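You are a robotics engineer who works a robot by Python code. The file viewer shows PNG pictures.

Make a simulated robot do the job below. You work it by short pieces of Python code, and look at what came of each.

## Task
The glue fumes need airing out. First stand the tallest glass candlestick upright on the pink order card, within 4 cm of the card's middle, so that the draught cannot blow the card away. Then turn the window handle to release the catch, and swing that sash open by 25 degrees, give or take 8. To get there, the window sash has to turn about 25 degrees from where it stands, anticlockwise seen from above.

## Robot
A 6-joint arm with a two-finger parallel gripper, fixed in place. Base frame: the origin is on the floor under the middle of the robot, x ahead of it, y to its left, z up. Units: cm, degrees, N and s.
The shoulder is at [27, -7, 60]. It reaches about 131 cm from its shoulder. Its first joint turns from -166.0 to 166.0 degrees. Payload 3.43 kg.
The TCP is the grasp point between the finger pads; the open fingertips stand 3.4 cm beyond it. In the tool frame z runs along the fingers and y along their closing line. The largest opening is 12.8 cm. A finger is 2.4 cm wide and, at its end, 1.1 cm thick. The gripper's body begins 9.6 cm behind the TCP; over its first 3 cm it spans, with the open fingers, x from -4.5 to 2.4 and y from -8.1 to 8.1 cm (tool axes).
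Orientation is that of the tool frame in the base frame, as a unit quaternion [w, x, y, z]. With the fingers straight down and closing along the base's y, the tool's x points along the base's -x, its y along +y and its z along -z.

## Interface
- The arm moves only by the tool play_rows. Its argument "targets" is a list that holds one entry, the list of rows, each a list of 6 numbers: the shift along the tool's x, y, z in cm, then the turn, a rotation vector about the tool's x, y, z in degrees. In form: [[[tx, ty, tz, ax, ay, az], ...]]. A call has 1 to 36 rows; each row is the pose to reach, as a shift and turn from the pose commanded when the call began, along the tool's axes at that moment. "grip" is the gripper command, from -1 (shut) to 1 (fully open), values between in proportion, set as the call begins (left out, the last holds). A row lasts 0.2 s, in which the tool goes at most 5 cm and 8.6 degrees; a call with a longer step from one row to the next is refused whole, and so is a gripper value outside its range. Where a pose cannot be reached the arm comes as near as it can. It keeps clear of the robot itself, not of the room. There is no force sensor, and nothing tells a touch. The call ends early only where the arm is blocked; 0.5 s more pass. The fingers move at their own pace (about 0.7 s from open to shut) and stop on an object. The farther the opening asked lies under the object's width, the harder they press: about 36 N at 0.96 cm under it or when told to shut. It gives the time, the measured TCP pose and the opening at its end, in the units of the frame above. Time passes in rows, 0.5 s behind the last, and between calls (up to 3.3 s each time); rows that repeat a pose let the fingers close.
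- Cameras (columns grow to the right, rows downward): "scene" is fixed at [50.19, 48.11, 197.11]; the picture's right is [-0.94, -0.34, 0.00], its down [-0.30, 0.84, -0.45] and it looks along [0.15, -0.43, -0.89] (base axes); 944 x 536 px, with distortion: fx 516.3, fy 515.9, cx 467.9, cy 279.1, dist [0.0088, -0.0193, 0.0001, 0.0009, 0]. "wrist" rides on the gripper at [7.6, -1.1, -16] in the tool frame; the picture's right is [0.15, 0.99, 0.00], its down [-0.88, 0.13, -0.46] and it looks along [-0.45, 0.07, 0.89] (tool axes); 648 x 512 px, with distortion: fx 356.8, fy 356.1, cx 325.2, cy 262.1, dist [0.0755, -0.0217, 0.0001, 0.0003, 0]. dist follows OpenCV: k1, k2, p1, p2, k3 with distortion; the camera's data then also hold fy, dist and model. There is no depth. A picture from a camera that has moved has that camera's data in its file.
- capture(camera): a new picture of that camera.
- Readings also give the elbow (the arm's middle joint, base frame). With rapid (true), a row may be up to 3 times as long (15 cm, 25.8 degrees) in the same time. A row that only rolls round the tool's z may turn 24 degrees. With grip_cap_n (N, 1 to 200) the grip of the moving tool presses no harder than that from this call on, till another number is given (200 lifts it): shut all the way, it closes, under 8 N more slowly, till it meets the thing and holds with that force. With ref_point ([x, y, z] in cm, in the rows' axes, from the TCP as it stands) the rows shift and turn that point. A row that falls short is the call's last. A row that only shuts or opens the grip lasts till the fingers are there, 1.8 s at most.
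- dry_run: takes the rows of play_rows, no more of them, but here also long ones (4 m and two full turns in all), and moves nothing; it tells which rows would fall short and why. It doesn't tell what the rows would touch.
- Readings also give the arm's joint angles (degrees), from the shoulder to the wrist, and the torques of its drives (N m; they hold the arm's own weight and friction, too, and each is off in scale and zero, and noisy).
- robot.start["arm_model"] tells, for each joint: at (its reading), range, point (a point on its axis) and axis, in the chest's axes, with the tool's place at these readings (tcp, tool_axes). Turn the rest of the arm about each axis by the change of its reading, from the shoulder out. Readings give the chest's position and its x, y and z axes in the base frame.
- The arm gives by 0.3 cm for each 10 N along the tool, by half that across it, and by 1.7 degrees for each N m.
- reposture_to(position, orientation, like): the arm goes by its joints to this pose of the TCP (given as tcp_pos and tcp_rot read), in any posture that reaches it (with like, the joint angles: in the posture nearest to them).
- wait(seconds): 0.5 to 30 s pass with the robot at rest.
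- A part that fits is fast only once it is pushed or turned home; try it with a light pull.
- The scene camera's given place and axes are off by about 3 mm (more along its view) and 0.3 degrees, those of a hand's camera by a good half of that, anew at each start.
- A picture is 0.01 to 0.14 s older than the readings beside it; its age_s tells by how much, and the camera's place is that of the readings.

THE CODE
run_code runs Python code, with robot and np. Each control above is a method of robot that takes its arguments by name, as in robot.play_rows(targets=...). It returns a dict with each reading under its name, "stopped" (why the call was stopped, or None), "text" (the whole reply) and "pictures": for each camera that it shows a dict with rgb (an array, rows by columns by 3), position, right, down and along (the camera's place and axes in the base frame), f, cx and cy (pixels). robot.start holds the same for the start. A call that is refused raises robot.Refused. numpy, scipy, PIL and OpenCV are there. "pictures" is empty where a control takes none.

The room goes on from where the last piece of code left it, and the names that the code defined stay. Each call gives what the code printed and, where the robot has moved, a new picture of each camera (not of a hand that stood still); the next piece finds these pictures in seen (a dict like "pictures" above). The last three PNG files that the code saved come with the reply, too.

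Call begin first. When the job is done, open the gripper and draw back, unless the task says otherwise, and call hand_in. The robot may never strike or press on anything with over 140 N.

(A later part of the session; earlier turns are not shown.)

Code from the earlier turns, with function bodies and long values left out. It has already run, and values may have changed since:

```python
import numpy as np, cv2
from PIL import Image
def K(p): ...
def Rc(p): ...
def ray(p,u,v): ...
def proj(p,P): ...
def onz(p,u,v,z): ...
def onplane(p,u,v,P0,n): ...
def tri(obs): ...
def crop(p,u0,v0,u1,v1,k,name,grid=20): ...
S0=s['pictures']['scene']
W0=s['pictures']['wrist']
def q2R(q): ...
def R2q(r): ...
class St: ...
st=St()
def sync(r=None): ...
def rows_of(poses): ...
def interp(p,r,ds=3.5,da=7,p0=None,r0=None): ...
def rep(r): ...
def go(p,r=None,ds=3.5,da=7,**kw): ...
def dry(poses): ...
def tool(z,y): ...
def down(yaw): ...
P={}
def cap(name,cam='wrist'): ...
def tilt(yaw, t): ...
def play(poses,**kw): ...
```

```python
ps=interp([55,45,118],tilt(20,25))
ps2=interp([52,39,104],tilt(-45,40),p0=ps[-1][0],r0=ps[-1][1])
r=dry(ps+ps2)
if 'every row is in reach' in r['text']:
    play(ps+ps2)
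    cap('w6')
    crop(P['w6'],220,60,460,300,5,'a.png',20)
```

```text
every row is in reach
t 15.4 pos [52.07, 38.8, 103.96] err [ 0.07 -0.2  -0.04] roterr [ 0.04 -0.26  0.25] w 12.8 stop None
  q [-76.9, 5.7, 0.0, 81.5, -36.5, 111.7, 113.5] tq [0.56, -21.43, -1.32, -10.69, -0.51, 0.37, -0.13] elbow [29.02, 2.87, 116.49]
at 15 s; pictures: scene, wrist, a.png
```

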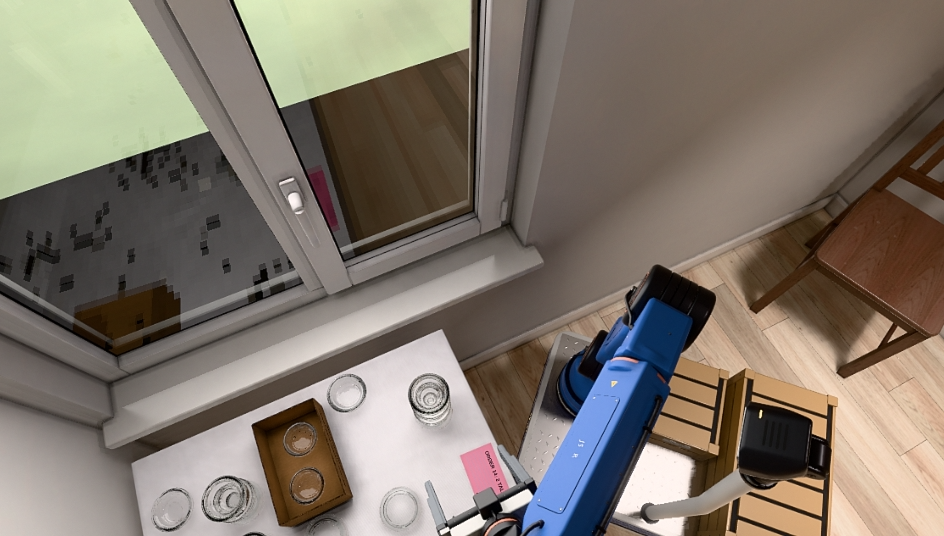

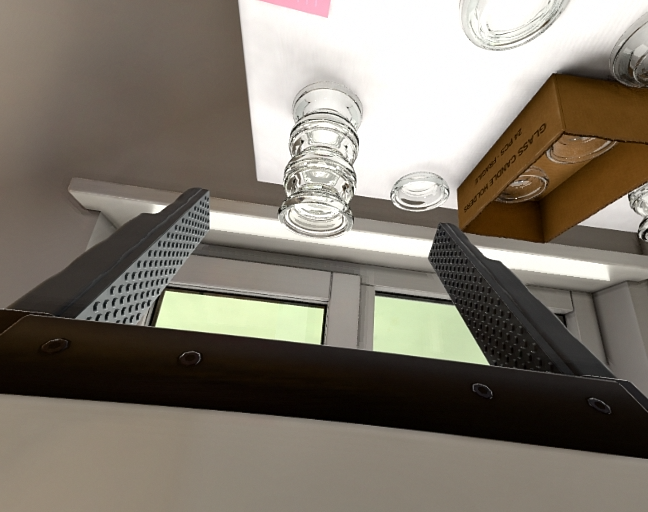

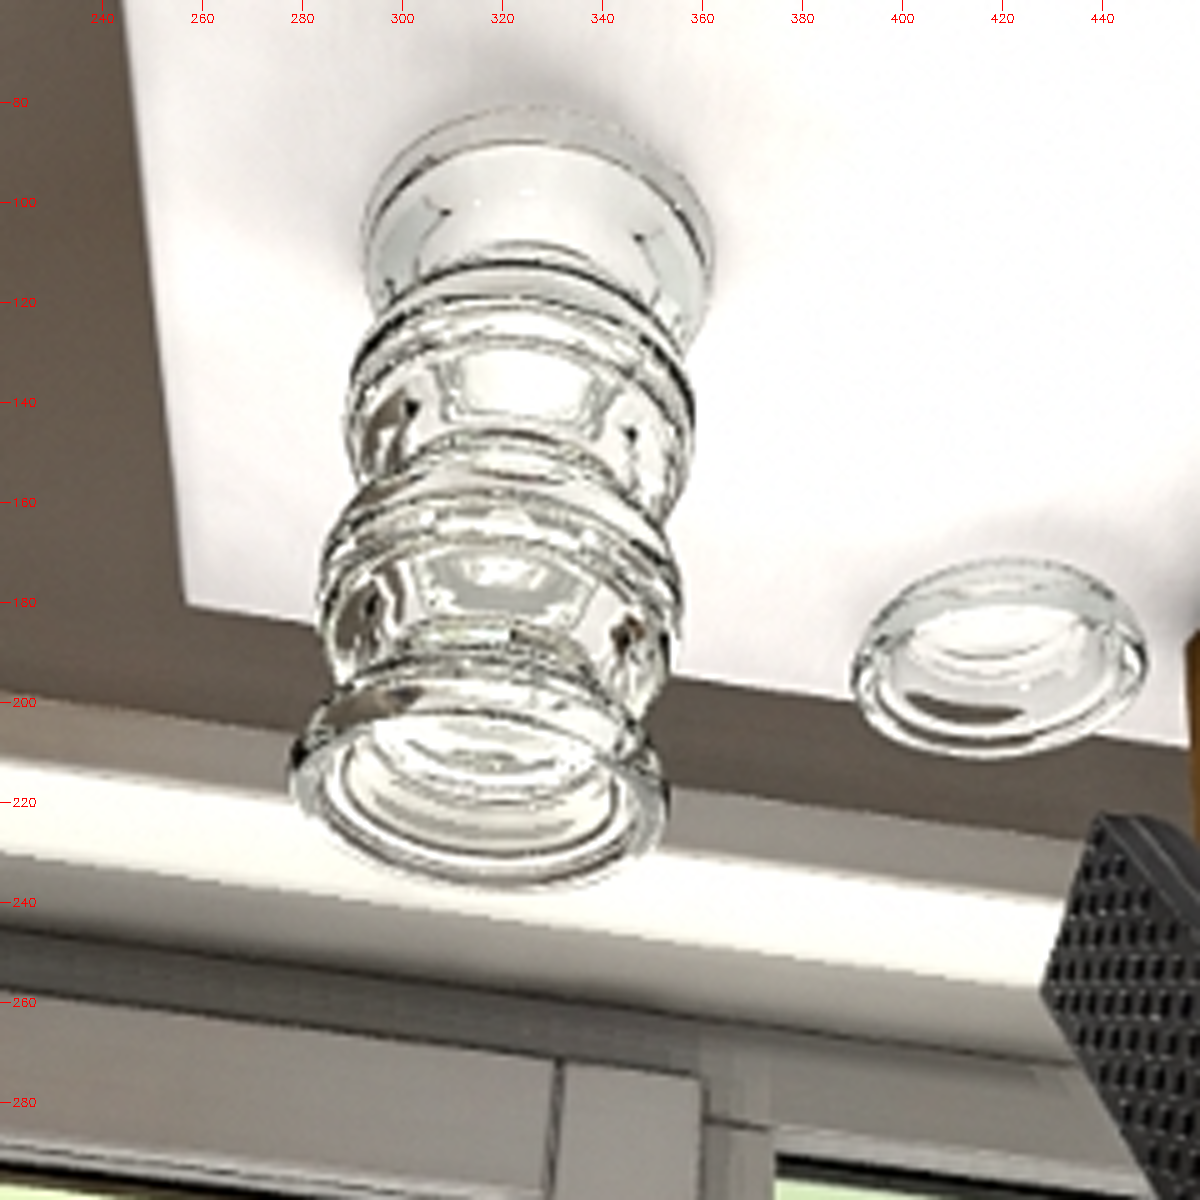

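```python
from scipy.optimize import least_squares
pts={'w2':[(434.5,132),(390,179),(355.5,145),(405,95.5),(425,162),(368,170),(428,110)],
     'w6':[(277.5,214),(353.5,221),(320,237),(295,231),(345,231)],
     'w1':[(572,77),(620,53),(646,16),(540,30),(548,66)]}
def res(x):
    out=[]
    for k,l in pts.items():
        for u,v in l:
            X=onz(P[k],u,v,x[2]); out.append(np.hypot(X[0]-x[0],X[1]-x[1])-x[3])
    return out
f=least_squares(res,[66.4,24.8,91.8,4]);print(f.x,f.fun)
A=f.x.copy()
def circ(c,r,n=60): 
    t=np.linspace(0,2*np.pi,n); return np.c_[c[0]+r*np.cos(t),c[1]+r*np.sin(t),np.full(n,c[2])]
def overlay(p,curves,box,k,name):
    u0,v0,u1,v1=box
    c=cv2.resize(np.ascontiguousarray(p['rgb'][v0:v1,u0:u1]),None,fx=k,fy=k,interpolation=cv2.INTER_CUBIC)
    for C in curves:
        uv=(proj(p,C)-[u0,v0]+.5)*k
        if len(uv)==1: cv2.drawMarker(c,tuple(map(int,uv[0])),(255,0,0),cv2.MARKER_CROSS,14,1)
        else: cv2.polylines(c,[uv.astype(np.int32)],False,(255,0,0),1)
    Image.fromarray(c).save(name)
cs=[circ([A[0],A[1],z],A[3]) for z in (A[2],75.5)]
overlay(P['w6'],cs,(240,60,400,260),5,'a.png')
overlay(P['w2'],cs,(320,60,480,200),5,'b.png')
print('card corner wrist-wrist',tri([(P['w2'],458,105),(P['w6'],329,17)]), tri([(P['w2'],468.5,42),(P['w6'],329,17)]))
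print('table corner',tri([(P['w2'],244,44),(P['w6'],257,180.5),(P['w1'],335,64),(W0,343,56)]))
for z in (75,75.5,76):
  print(z,np.mean([onz(P['w2'],*a,z) for a in [(468.5,42),(566,41),(548,104.5),(457.5,105)]],0),np.mean([onz(S0,*a,z) for a in [(490,443),(512.5,498),(481.5,512),(460.5,455)]],0))
```

```text
[66.08 25.1  91.03  4.22] [-0.17  0.19  0.33  0.05  0.02  0.25 -0.1   0.24  0.01  0.02 -0.06 -0.23
 -0.12 -0.13  0.18 -0.28 -0.2 ]
card corner wrist-wrist (array([56.84, 32.25, 74.69]), array([0.01, 0.01])) (array([54.04, 29.68, 75.24]), array([3.8, 3.8]))
table corner (array([71.64,  4.87, 74.62]), array([0.2 , 0.13, 0.2 , 0.19]))
75 [49.91 34.3  75.  ] [50.85 34.4  75.  ]
75.5 [50.06 34.13 75.5 ] [50.84 34.46 75.5 ]
76 [50.2  33.96 76.  ] [50.84 34.51 76.  ]
at 15 s; pictures: a.png, b.png
```

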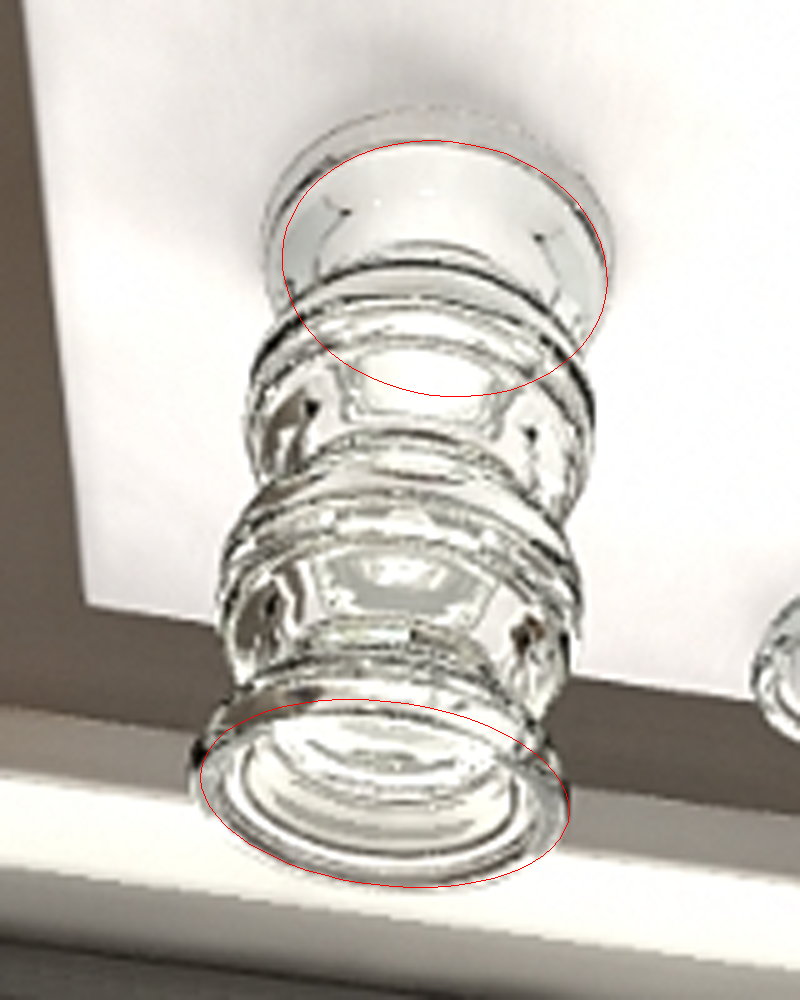

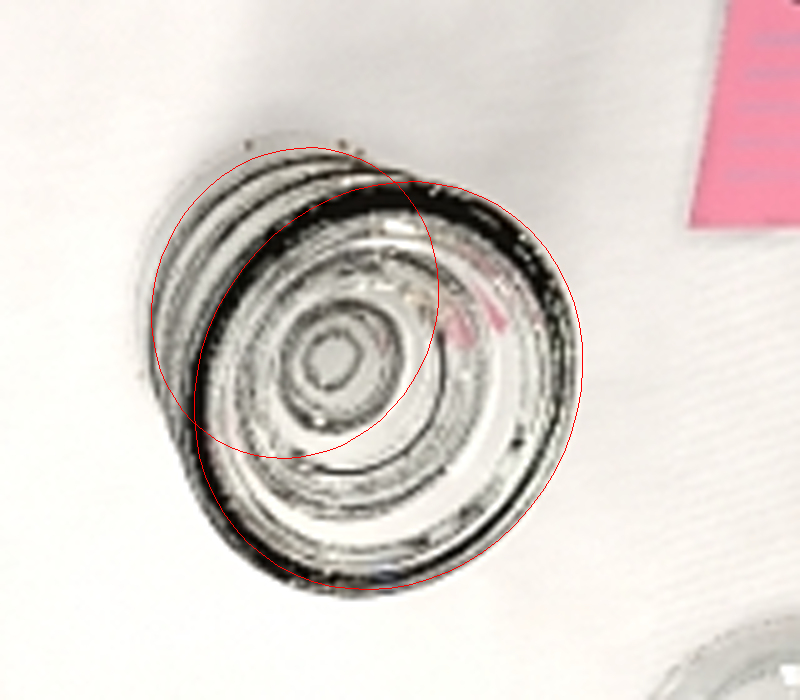

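```python
ps=interp([56,34,106],tilt(10,15))
ps2=interp([66.1,25.0,100],down(45),p0=ps[-1][0],r0=ps[-1][1])
r=dry(ps+ps2)
if 'every row is in reach' in r['text']:
    play(ps+ps2+ps2[-1:])
    cap('w7')
    overlay(P['w7'],[circ([A[0],A[1],z],A[3]) for z in (A[2],75)],(160,40,500,340),3,'a.png')
```

```text
every row is in reach
t 19.5 pos [66.35, 25.16, 100.32] err [0.25 0.16 0.32] roterr [ 0.09 -0.21  0.28] w 12.8 stop None
  q [-39.4, -2.2, 0.0, 87.8, -0.1, 94.2, -5.9] tq [-0.43, -16.09, -1.06, -10.92, 0.03, 0.04, -0.19] elbow [28.72, -5.75, 117.13]
at 20 s; pictures: scene, wrist, a.png
```

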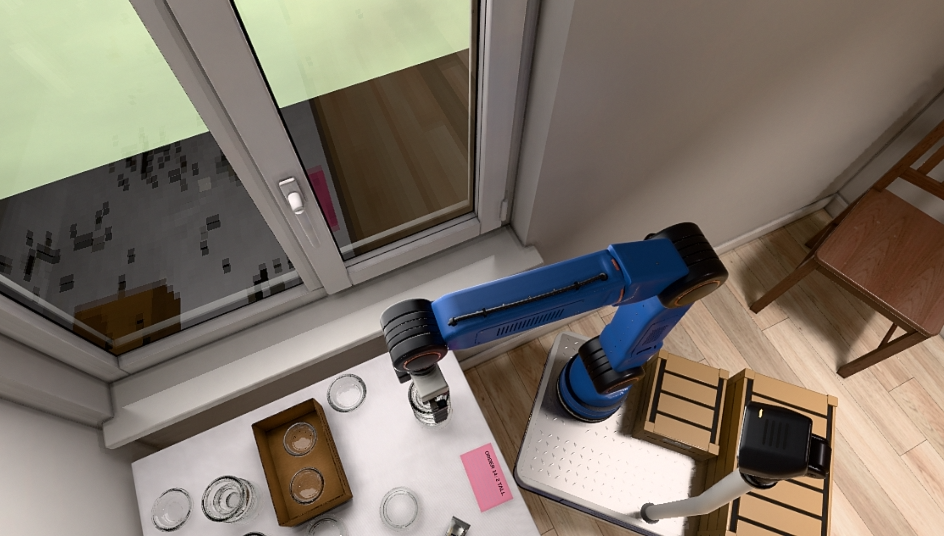

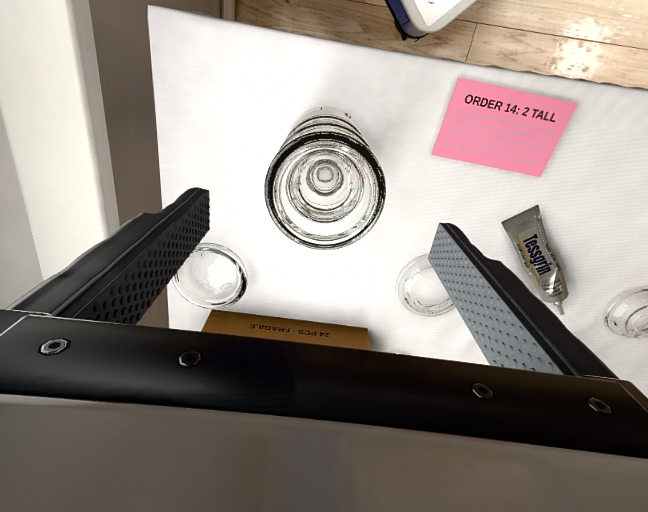

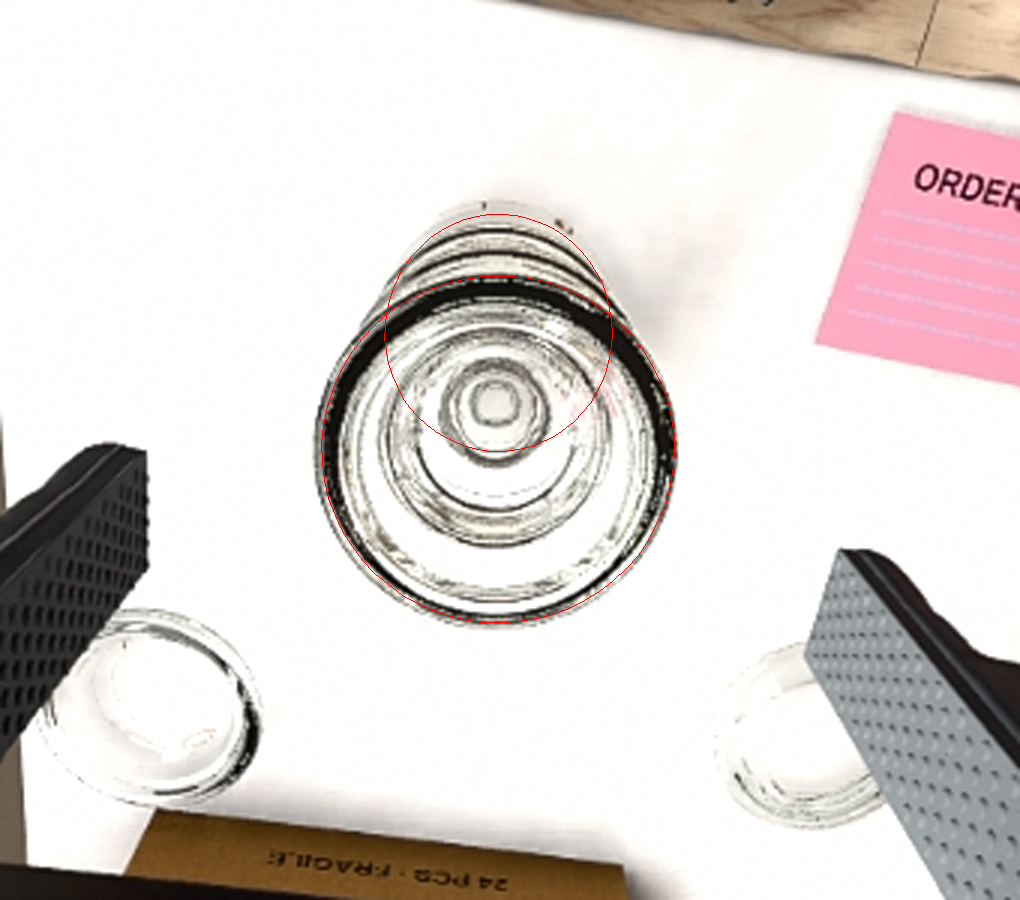

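```python
print(np.mean([onz(P['w7'],*a,74.9) for a in [(458,77),(578,102),(540,177),(432,154)]],0))
go([66.05,24.95,93],ds=2)
cap('w8')
go([66.05,24.95,86],ds=1.5)
cap('w9')
Image.fromarray(P['w8']['rgb']).save('a.png')
```

```text
[49.64 34.49 74.9 ]
t 20.7 pos [66.31, 25.01, 93.28] err [0.26 0.06 0.28] roterr [ 0.09 -0.21  0.28] w 12.8 stop None
  q [-39.3, -2.9, 0.0, 96.8, -0.1, 86.0, -6.0] tq [0.5, -16.56, -1.47, -11.05, 0.21, 0.08, -0.2] elbow [28.23, -6.13, 117.35]
t 22.1 pos [66.44, 24.9, 86.33] err [ 0.39 -0.05  0.33] roterr [ 0.04 -0.11  0.28] w 12.8 stop None
  q [-39.1, -2.6, 0.0, 104.5, -0.1, 77.9, -6.1] tq [-0.52, -16.37, -0.86, -10.85, 0.15, 0.07, -0.15] elbow [28.54, -6.03, 117.29]
at 22 s; pictures: scene, wrist, a.png
```

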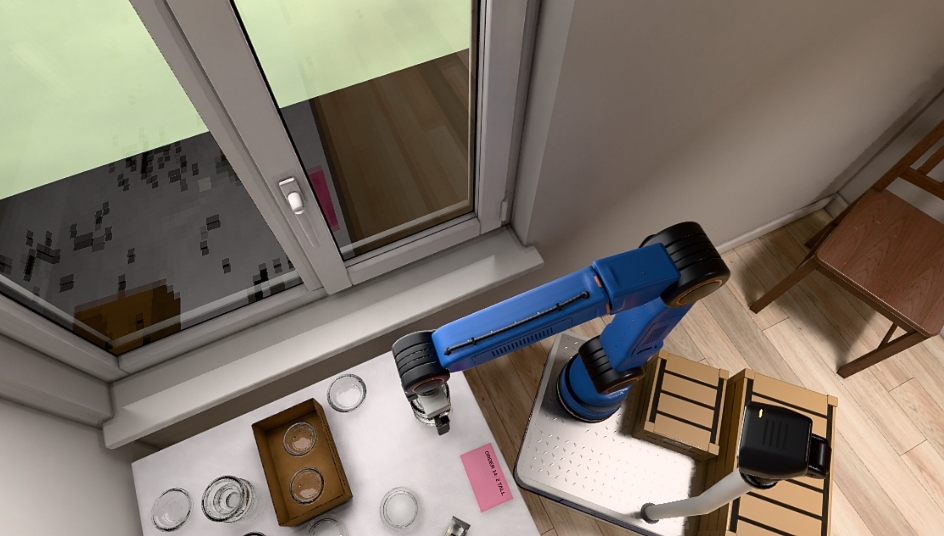

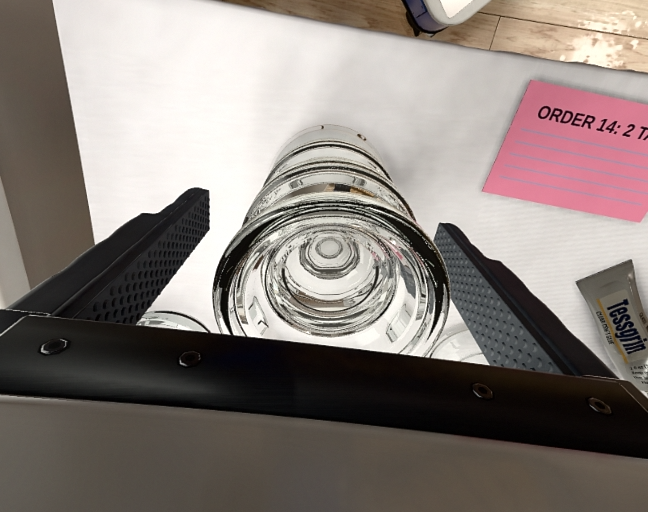

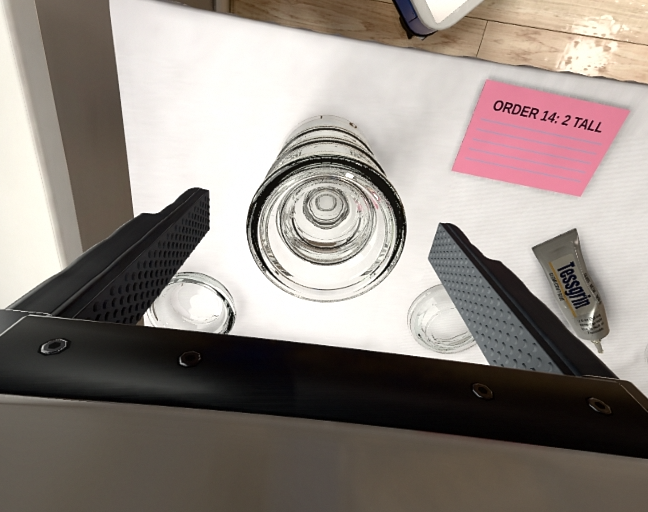

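```python
def rimres(x,obs):
    C=circ(x[:3],x[3],720); out=[]
    for k,(l,r_,t,b) in obs.items():
        uv=proj(P[k],C)
        for val,m in zip((l,r_,t,b),(uv[:,0].min(),uv[:,0].max(),uv[:,1].min(),uv[:,1].max())):
            if val is not None: out.append(m-val)
    return out
obs={'w7':(264.3,385.7,131,249.3),'w8':(246.5,407.5,153,302),'w9':(212,450.5,201,None)}
f=least_squares(lambda x:rimres(x,obs),A);print(f.x,f.fun)
A2=f.x
print('in tool', q2R(st.last['tcp_rot']).inv().apply(A2[:3]-np.array(st.last['tcp_pos'])))
# fingertip corners as a check of the camera's mount
T=q2R(st.last['tcp_rot']);tp=np.array(st.last['tcp_pos'])
tips=[tp+T.apply([x,y,3.4]) for y in(-6.4,6.4) for x in (1.2,-1.2)]
print(proj(P['w9'],tips))
overlay(P['w9'],[circ(A2[:3],A2[3])]+[[t] for t in tips],(160,100,500,380),4,'a.png')
```

```text
[66.14 25.   91.72  4.22] [-0.47 -1.37  1.23  1.05  1.21  0.93 -1.14 -0.76 -0.53  0.02  0.12]
in tool [ 0.13  0.29 -5.39]
[[211.01 190.65]
 [211.1  230.93]
 [437.02 222.77]
 [425.41 259.75]]
at 22 s; pictures: a.png
```

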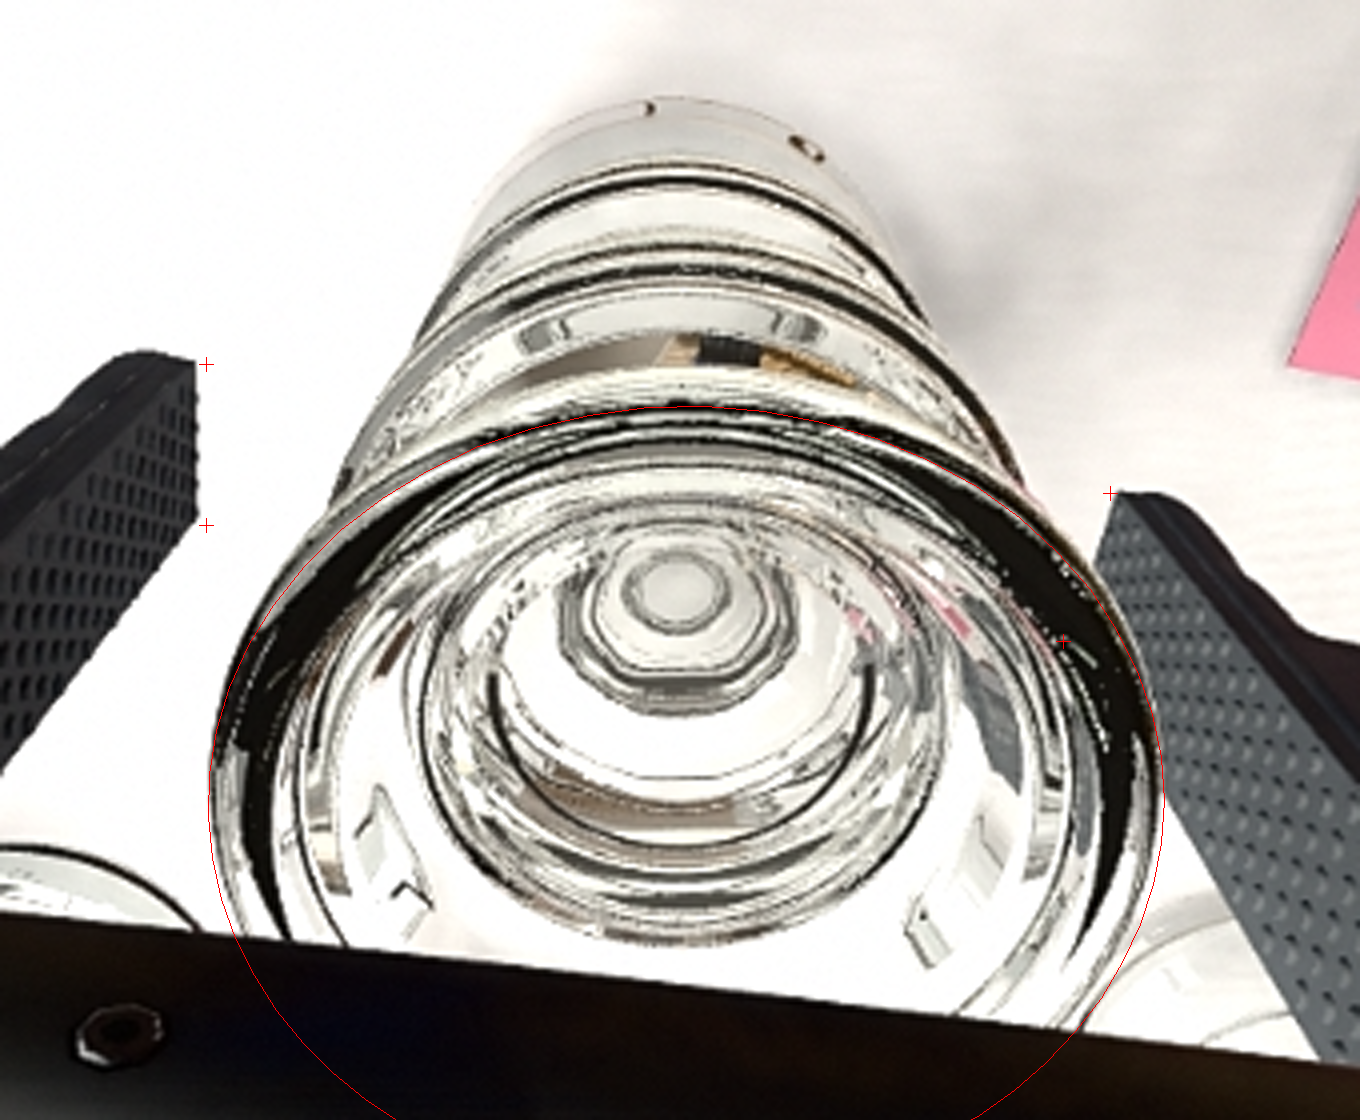

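```python
go(st.p+st.r.apply([0.13,0.27,0]))
hold=lambda n:[(st.p,st.r)]*n
play(hold(2),grip=0.6,grip_cap_n=25)
play(hold(8),grip=-1,grip_cap_n=25)
g0=st.last; zg=st.p[2]
cap('w10')
```

```text
t 22.7 pos [66.02, 25.0, 86.34] err [ 0.25 -0.05  0.34] roterr [ 0.09 -0.21  0.28] w 12.8 stop None
  q [-39.5, -2.8, 0.0, 104.8, -0.2, 77.8, -5.7] tq [-0.05, -15.6, -1.34, -10.66, 0.15, 0.03, -0.18] elbow [28.39, -6.21, 117.51]
t 24.1 pos [66.06, 25.0, 86.38] err [ 0.29 -0.05  0.38] roterr [ 0.15 -0.06  0.28] w 10.17 stop None
  q [-39.4, -2.7, 0.0, 104.7, 0.0, 78.0, -5.9] tq [-0.09, -16.02, -1.38, -10.88, 0.06, 0.18, -0.14] elbow [28.41, -5.83, 117.13]
t 26.9 pos [66.04, 25.0, 86.38] err [ 0.27 -0.05  0.38] roterr [ 0.13 -0.32  0.18] w 8.72 stop None
  q [-39.4, -2.9, 0.0, 104.8, -0.1, 77.6, -5.8] tq [-1.39, -15.34, -0.93, -10.45, 0.93, -0.12, -0.18] elbow [28.11, -5.78, 117.54]
at 27 s; pictures: scene, wrist
```

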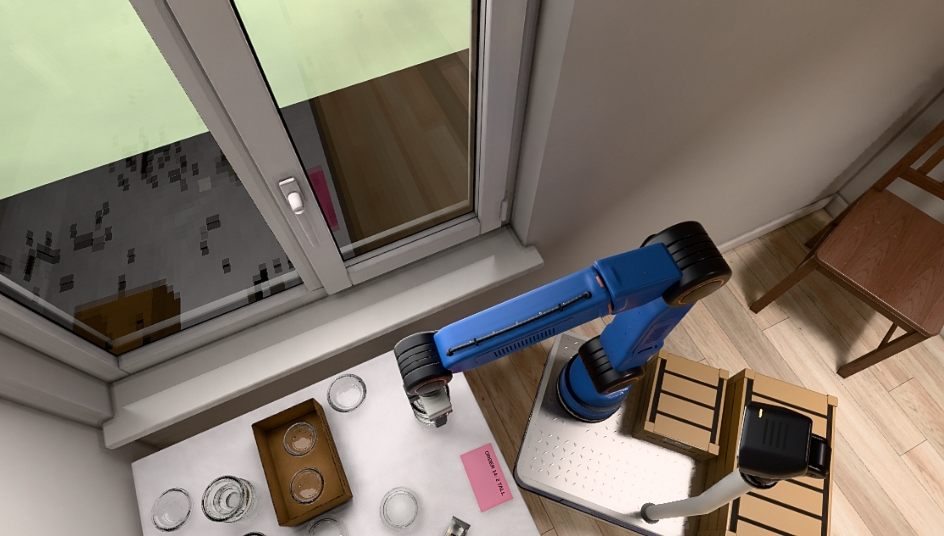

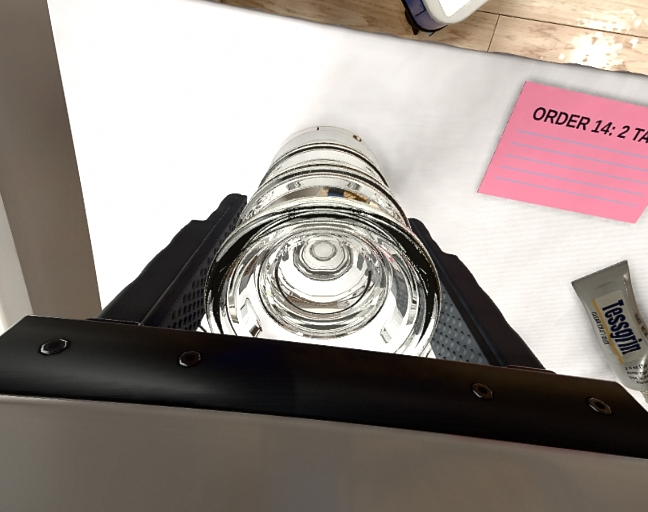

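```python
go(st.p+[0,0,3.5],ds=0.7)
cap('w11')
a=np.hstack([P['w10']['rgb'][90:380,170:480],P['w11']['rgb'][90:380,170:480]])
Image.fromarray(a).resize((1860,870),Image.LANCZOS).save('a.png')
```

```text
t 28.2 pos [66.14, 25.06, 89.69] err [0.37 0.01 0.19] roterr [ 0.19 -0.17  0.13] w 8.72 stop None
  q [-39.5, -3.1, 0.0, 101.1, -0.1, 81.6, -5.7] tq [-0.38, -19.86, -1.64, -14.4, 0.08, -0.14, -0.2] elbow [27.98, -6.05, 117.52]
at 28 s; pictures: scene, wrist, a.png
```

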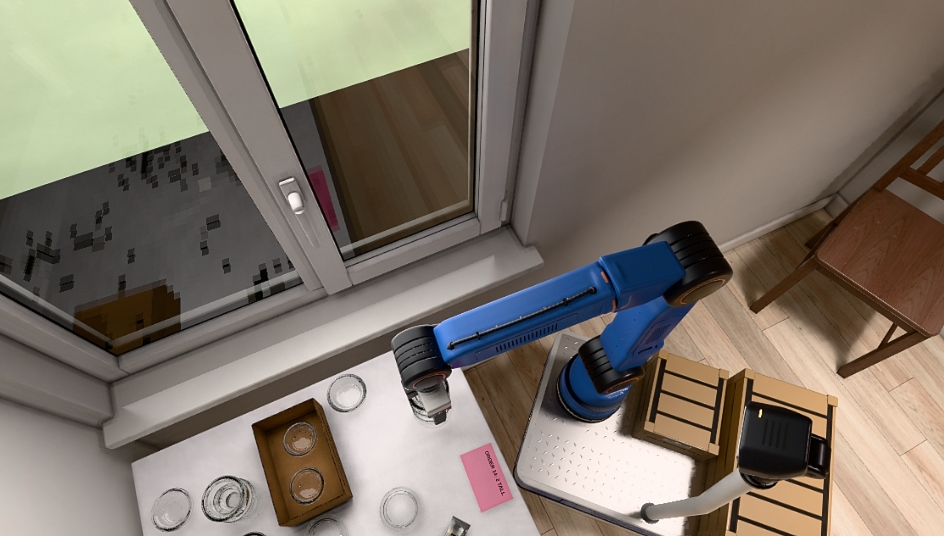

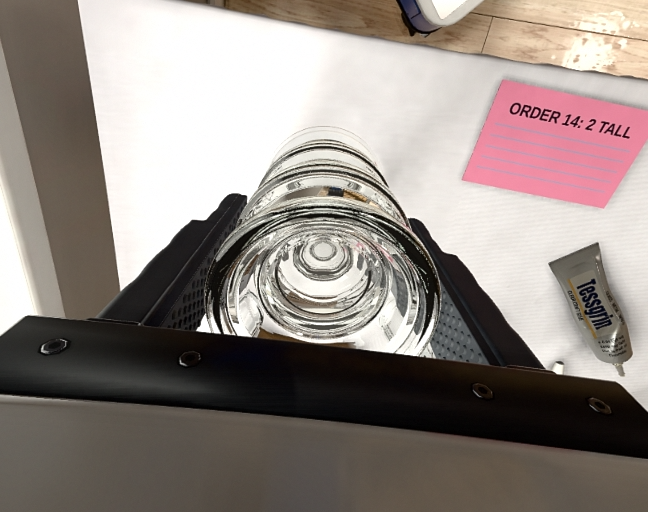

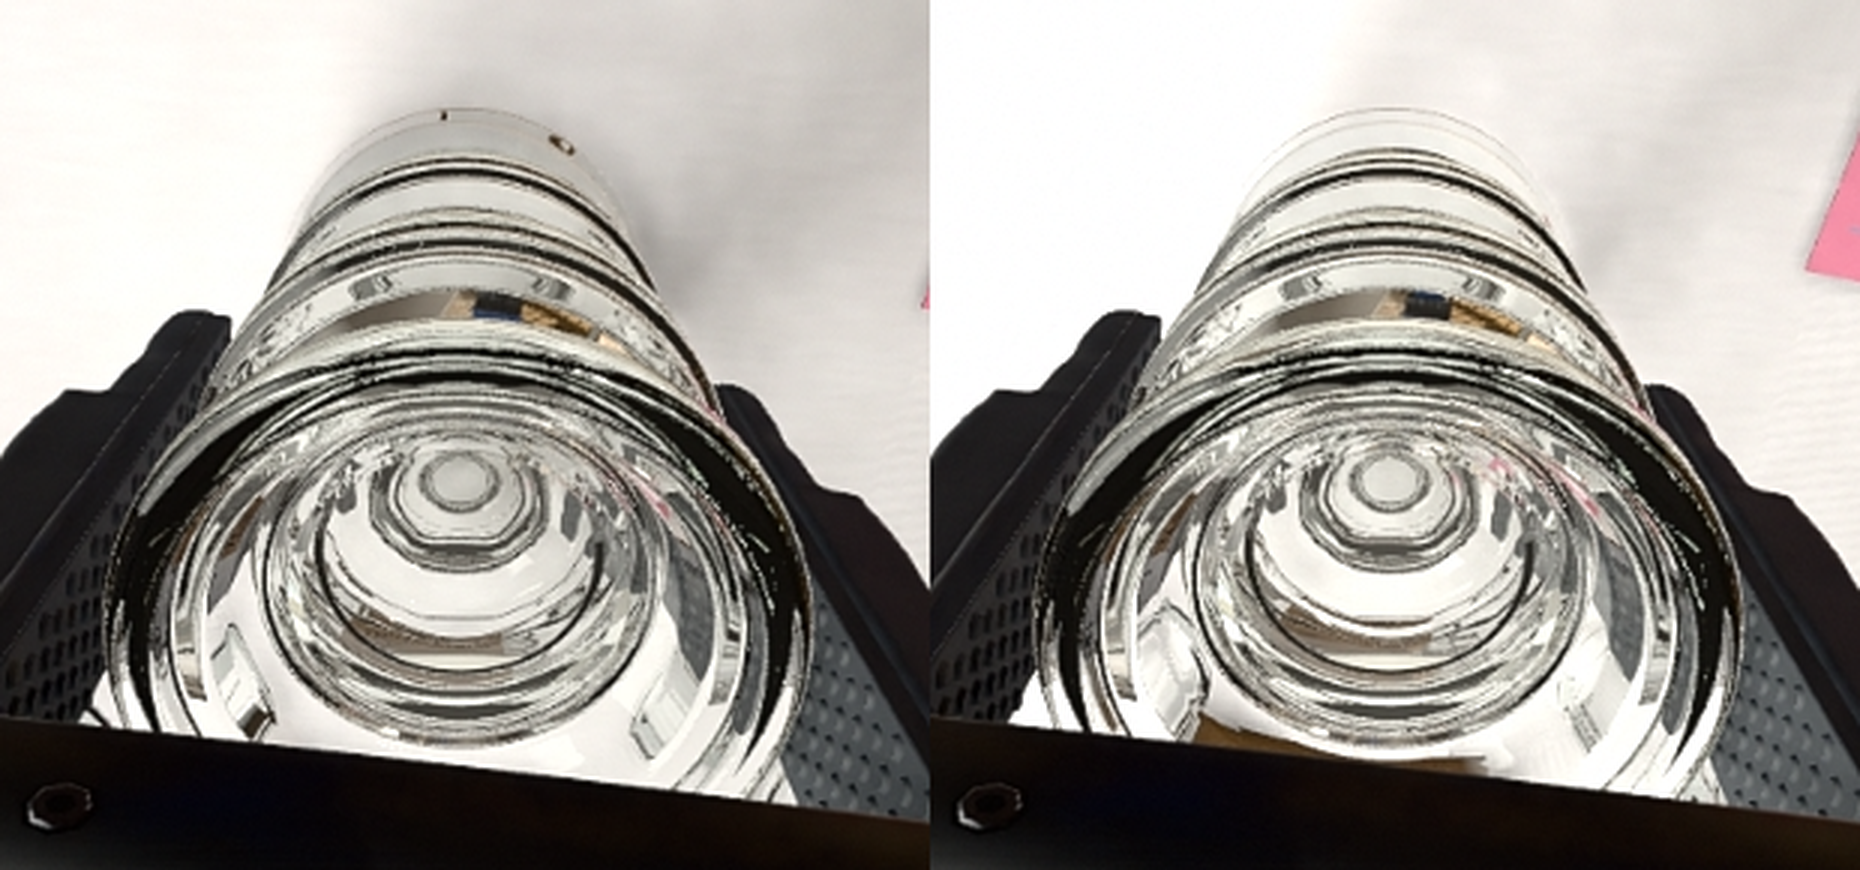

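```python
c=(onz(P['w11'],501,80,74.9)+onz(P['w11'],604,208,74.9))/2;print(c)
go([49.7,34.4,zg+3.5],ds=1.5)
go([49.7,34.4,zg+1.0],ds=0.7)
cap('w12')
```

```text
[49.76 34.59 74.9 ]
t 31.3 pos [49.81, 34.36, 89.79] err [ 0.11 -0.04  0.29] roterr [ 0.09 -0.21  0.13] w 8.72 stop None
  q [-61.3, -6.4, 0.0, 104.3, -0.2, 81.9, 16.1] tq [0.1, -17.16, -0.8, -14.44, 0.17, 0.1, -0.13] elbow [26.2, -8.68, 117.64]
t 32.4 pos [50.07, 34.34, 87.16] err [ 0.37 -0.06  0.16] roterr [ 0.09 -0.21  0.13] w 8.72 stop None
  q [-61.1, -6.1, 0.0, 107.1, -0.2, 78.9, 15.9] tq [-0.04, -17.08, -1.39, -14.72, 0.04, 0.12, -0.1] elbow [26.24, -8.64, 117.44]
at 32 s; pictures: scene, wrist
```

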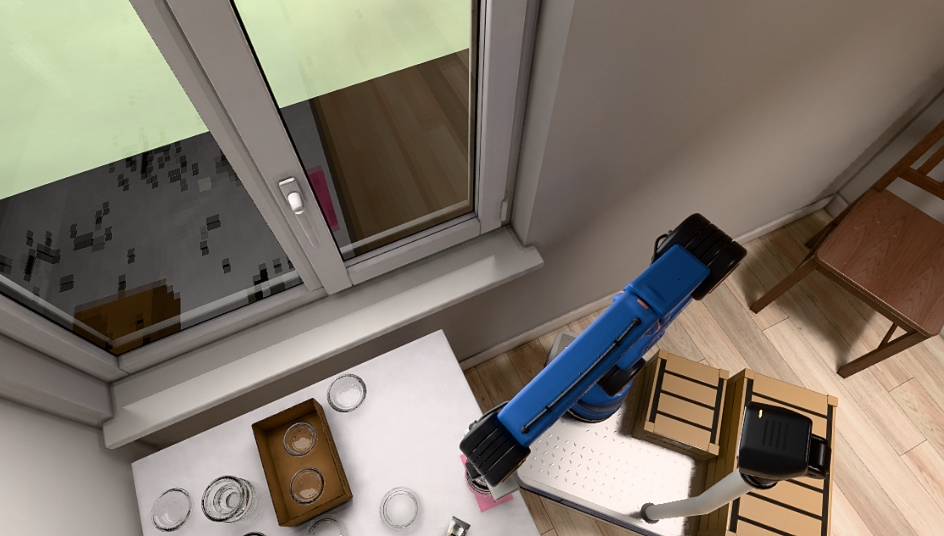

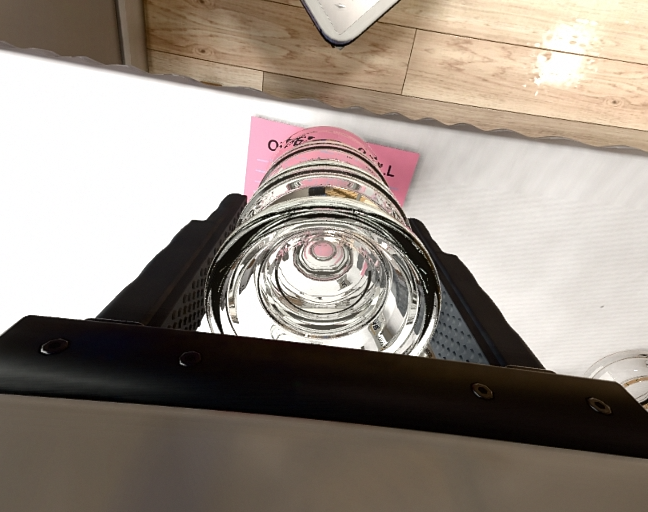

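```python
go([49.55,34.45,zg+0.4],ds=0.3)
for dz in (0.15,0.0,-0.12):
    r=go([49.55,34.45,zg+dz],ds=0.3)
    if r['joint torques'][3]>-11.4: break
```

```text
t 33.3 pos [49.91, 34.43, 86.62] err [ 0.36 -0.02  0.22] roterr [-0.02 -0.26  0.18] w 8.72 stop None
  q [-61.3, -6.1, 0.0, 107.8, -0.3, 78.2, 16.1] tq [-0.49, -17.51, -1.23, -14.39, 0.1, 0.15, -0.15] elbow [26.24, -8.64, 117.44]
t 33.7 pos [49.91, 34.4, 86.58] err [ 0.36 -0.05  0.43] roterr [ 0.09 -0.21  0.18] w 8.72 stop None
  q [-61.3, -6.1, 0.0, 107.9, -0.2, 78.0, 16.1] tq [-0.03, -14.23, -1.78, -12.12, 0.24, 0.31, -0.06] elbow [26.31, -8.75, 117.32]
t 34.1 pos [49.91, 34.39, 86.58] err [ 0.36 -0.06  0.58] roterr [ 0.09 -0.21  0.18] w 8.72 stop None
  q [-61.3, -6.1, 0.0, 107.9, -0.2, 78.0, 16.1] tq [-0.7, -12.14, -0.94, -10.08, -0.47, 0.35, 0.04] elbow [26.31, -8.75, 117.32]
at 34 s; pictures: scene, wrist
```

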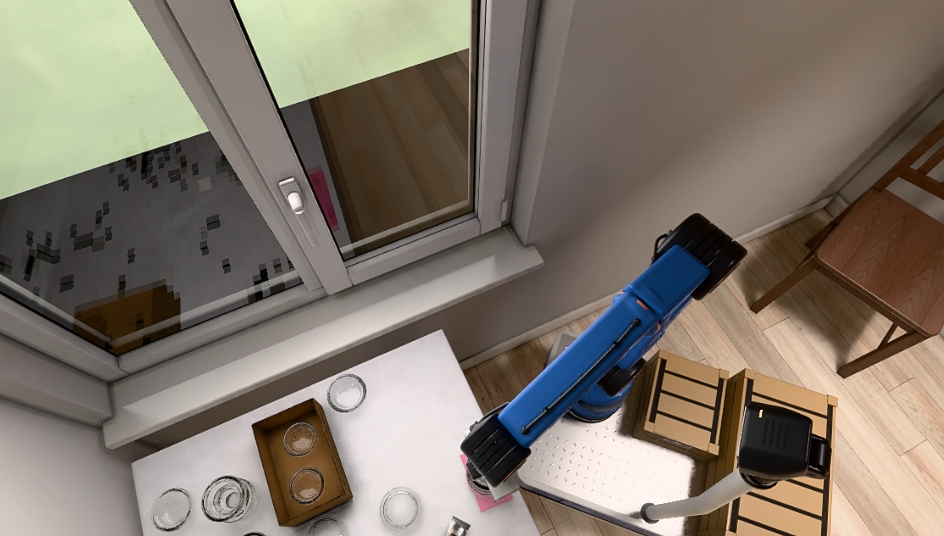

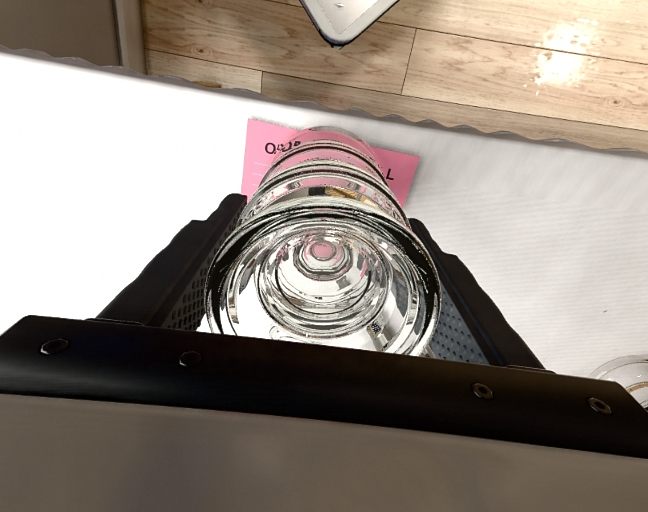

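```python
play(hold(4),grip=0.6)
play(hold(4),grip=1)
go(st.p+[0,0,9],ds=1.5)
go(st.p+[0,0,9],ds=3)
cap('w13')
obs={}
crop(P['w13'],200,40,460,280,4,'a.png')
```

```text
t 35.5 pos [49.97, 34.33, 86.11] err [ 0.42 -0.12  0.11] roterr [ 0.15 -0.06  0.18] w 10.2 stop None
  q [-61.2, -6.0, 0.0, 108.2, -0.2, 77.6, 16.0] tq [0.05, -13.19, -1.14, -10.78, 0.12, 0.09, -0.1] elbow [25.93, -8.09, 117.47]
t 36.9 pos [49.92, 34.37, 86.1] err [ 0.37 -0.08  0.1 ] roterr [ 0.15 -0.06  0.18] w 12.81 stop None
  q [-61.2, -6.0, 0.0, 108.2, -0.1, 77.6, 16.0] tq [0.06, -13.07, -1.09, -11.07, 0.16, 0.02, -0.16] elbow [26.2, -8.24, 117.4]
t 38.5 pos [49.8, 34.35, 95.17] err [ 0.25 -0.1   0.17] roterr [ 0.15 -0.06  0.18] w 12.81 stop None
  q [-61.3, -6.3, 0.0, 98.0, -0.1, 88.0, 16.1] tq [0.65, -12.3, -1.03, -10.57, 0.16, 0.08, -0.26] elbow [26.13, -8.98, 117.41]
t 39.6 pos [49.47, 34.56, 104.22] err [-0.08  0.11  0.22] roterr [ 0.15 -0.06  0.18] w 12.81 stop None
  q [-61.7, -4.9, 0.0, 85.8, -0.1, 98.8, 16.4] tq [0.09, -13.22, -1.29, -9.64, 0.16, -0.01, -0.1] elbow [26.64, -7.15, 117.62]
at 40 s; pictures: scene, wrist, a.png
```

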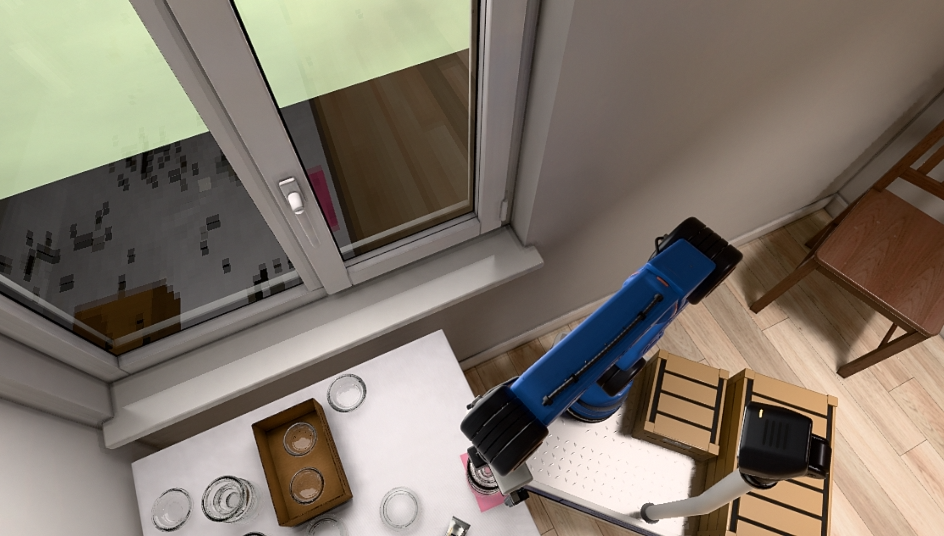

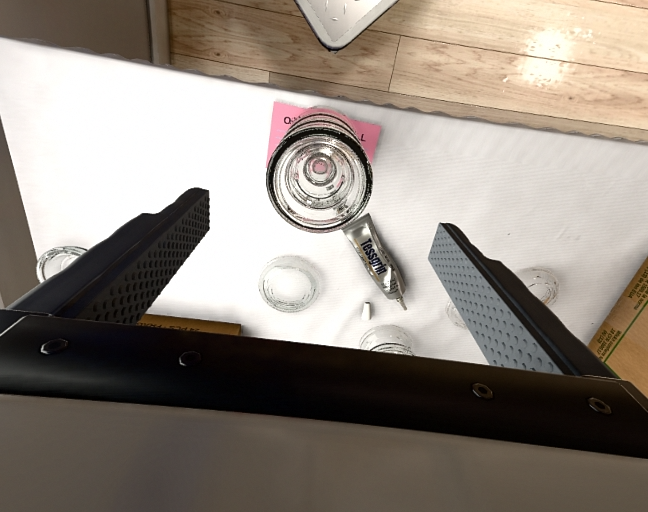

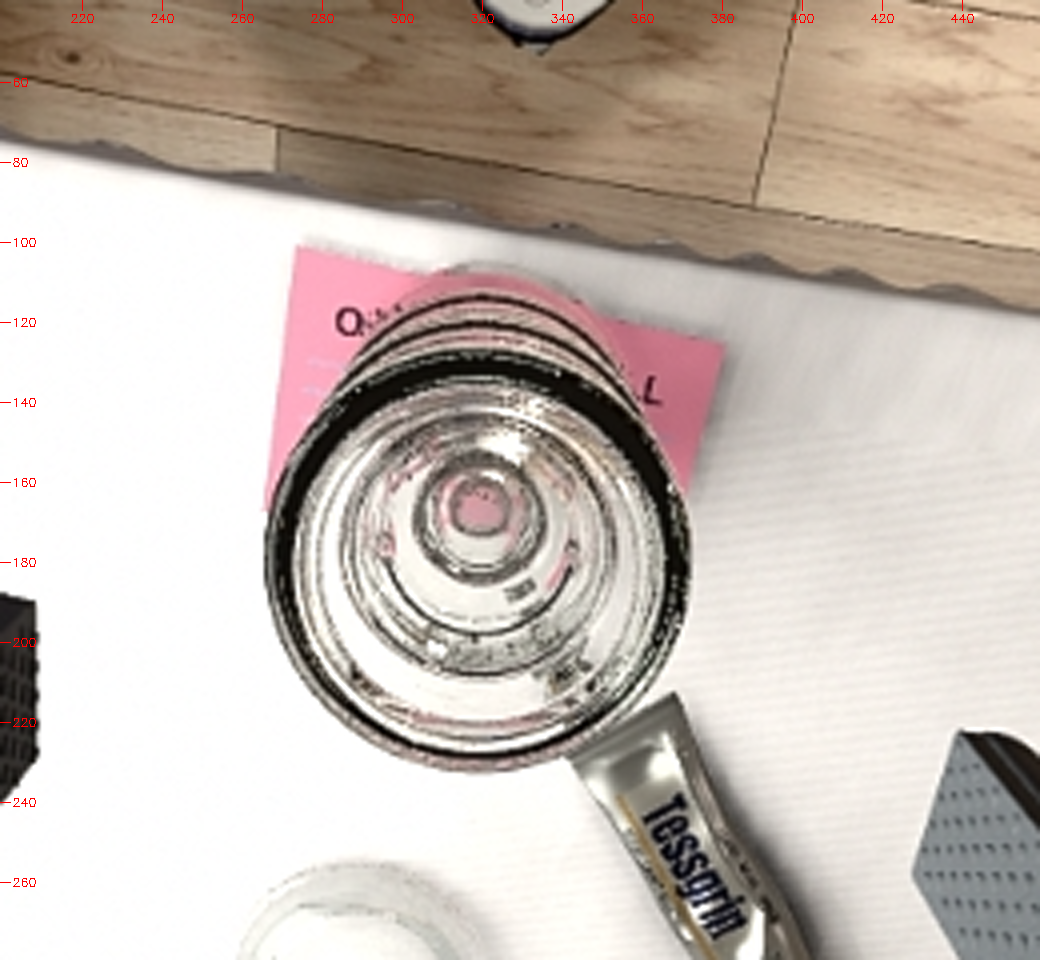

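```python
S=P['s4']
crop(S,420,150,570,290,7,'a.png',10)
crop(S,260,160,380,310,7,'b.png',10)
crop(P['w6'],50,160,420,360,4,'c.png',20)
```

```text
at 40 s; pictures: a.png, b.png, c.png
```

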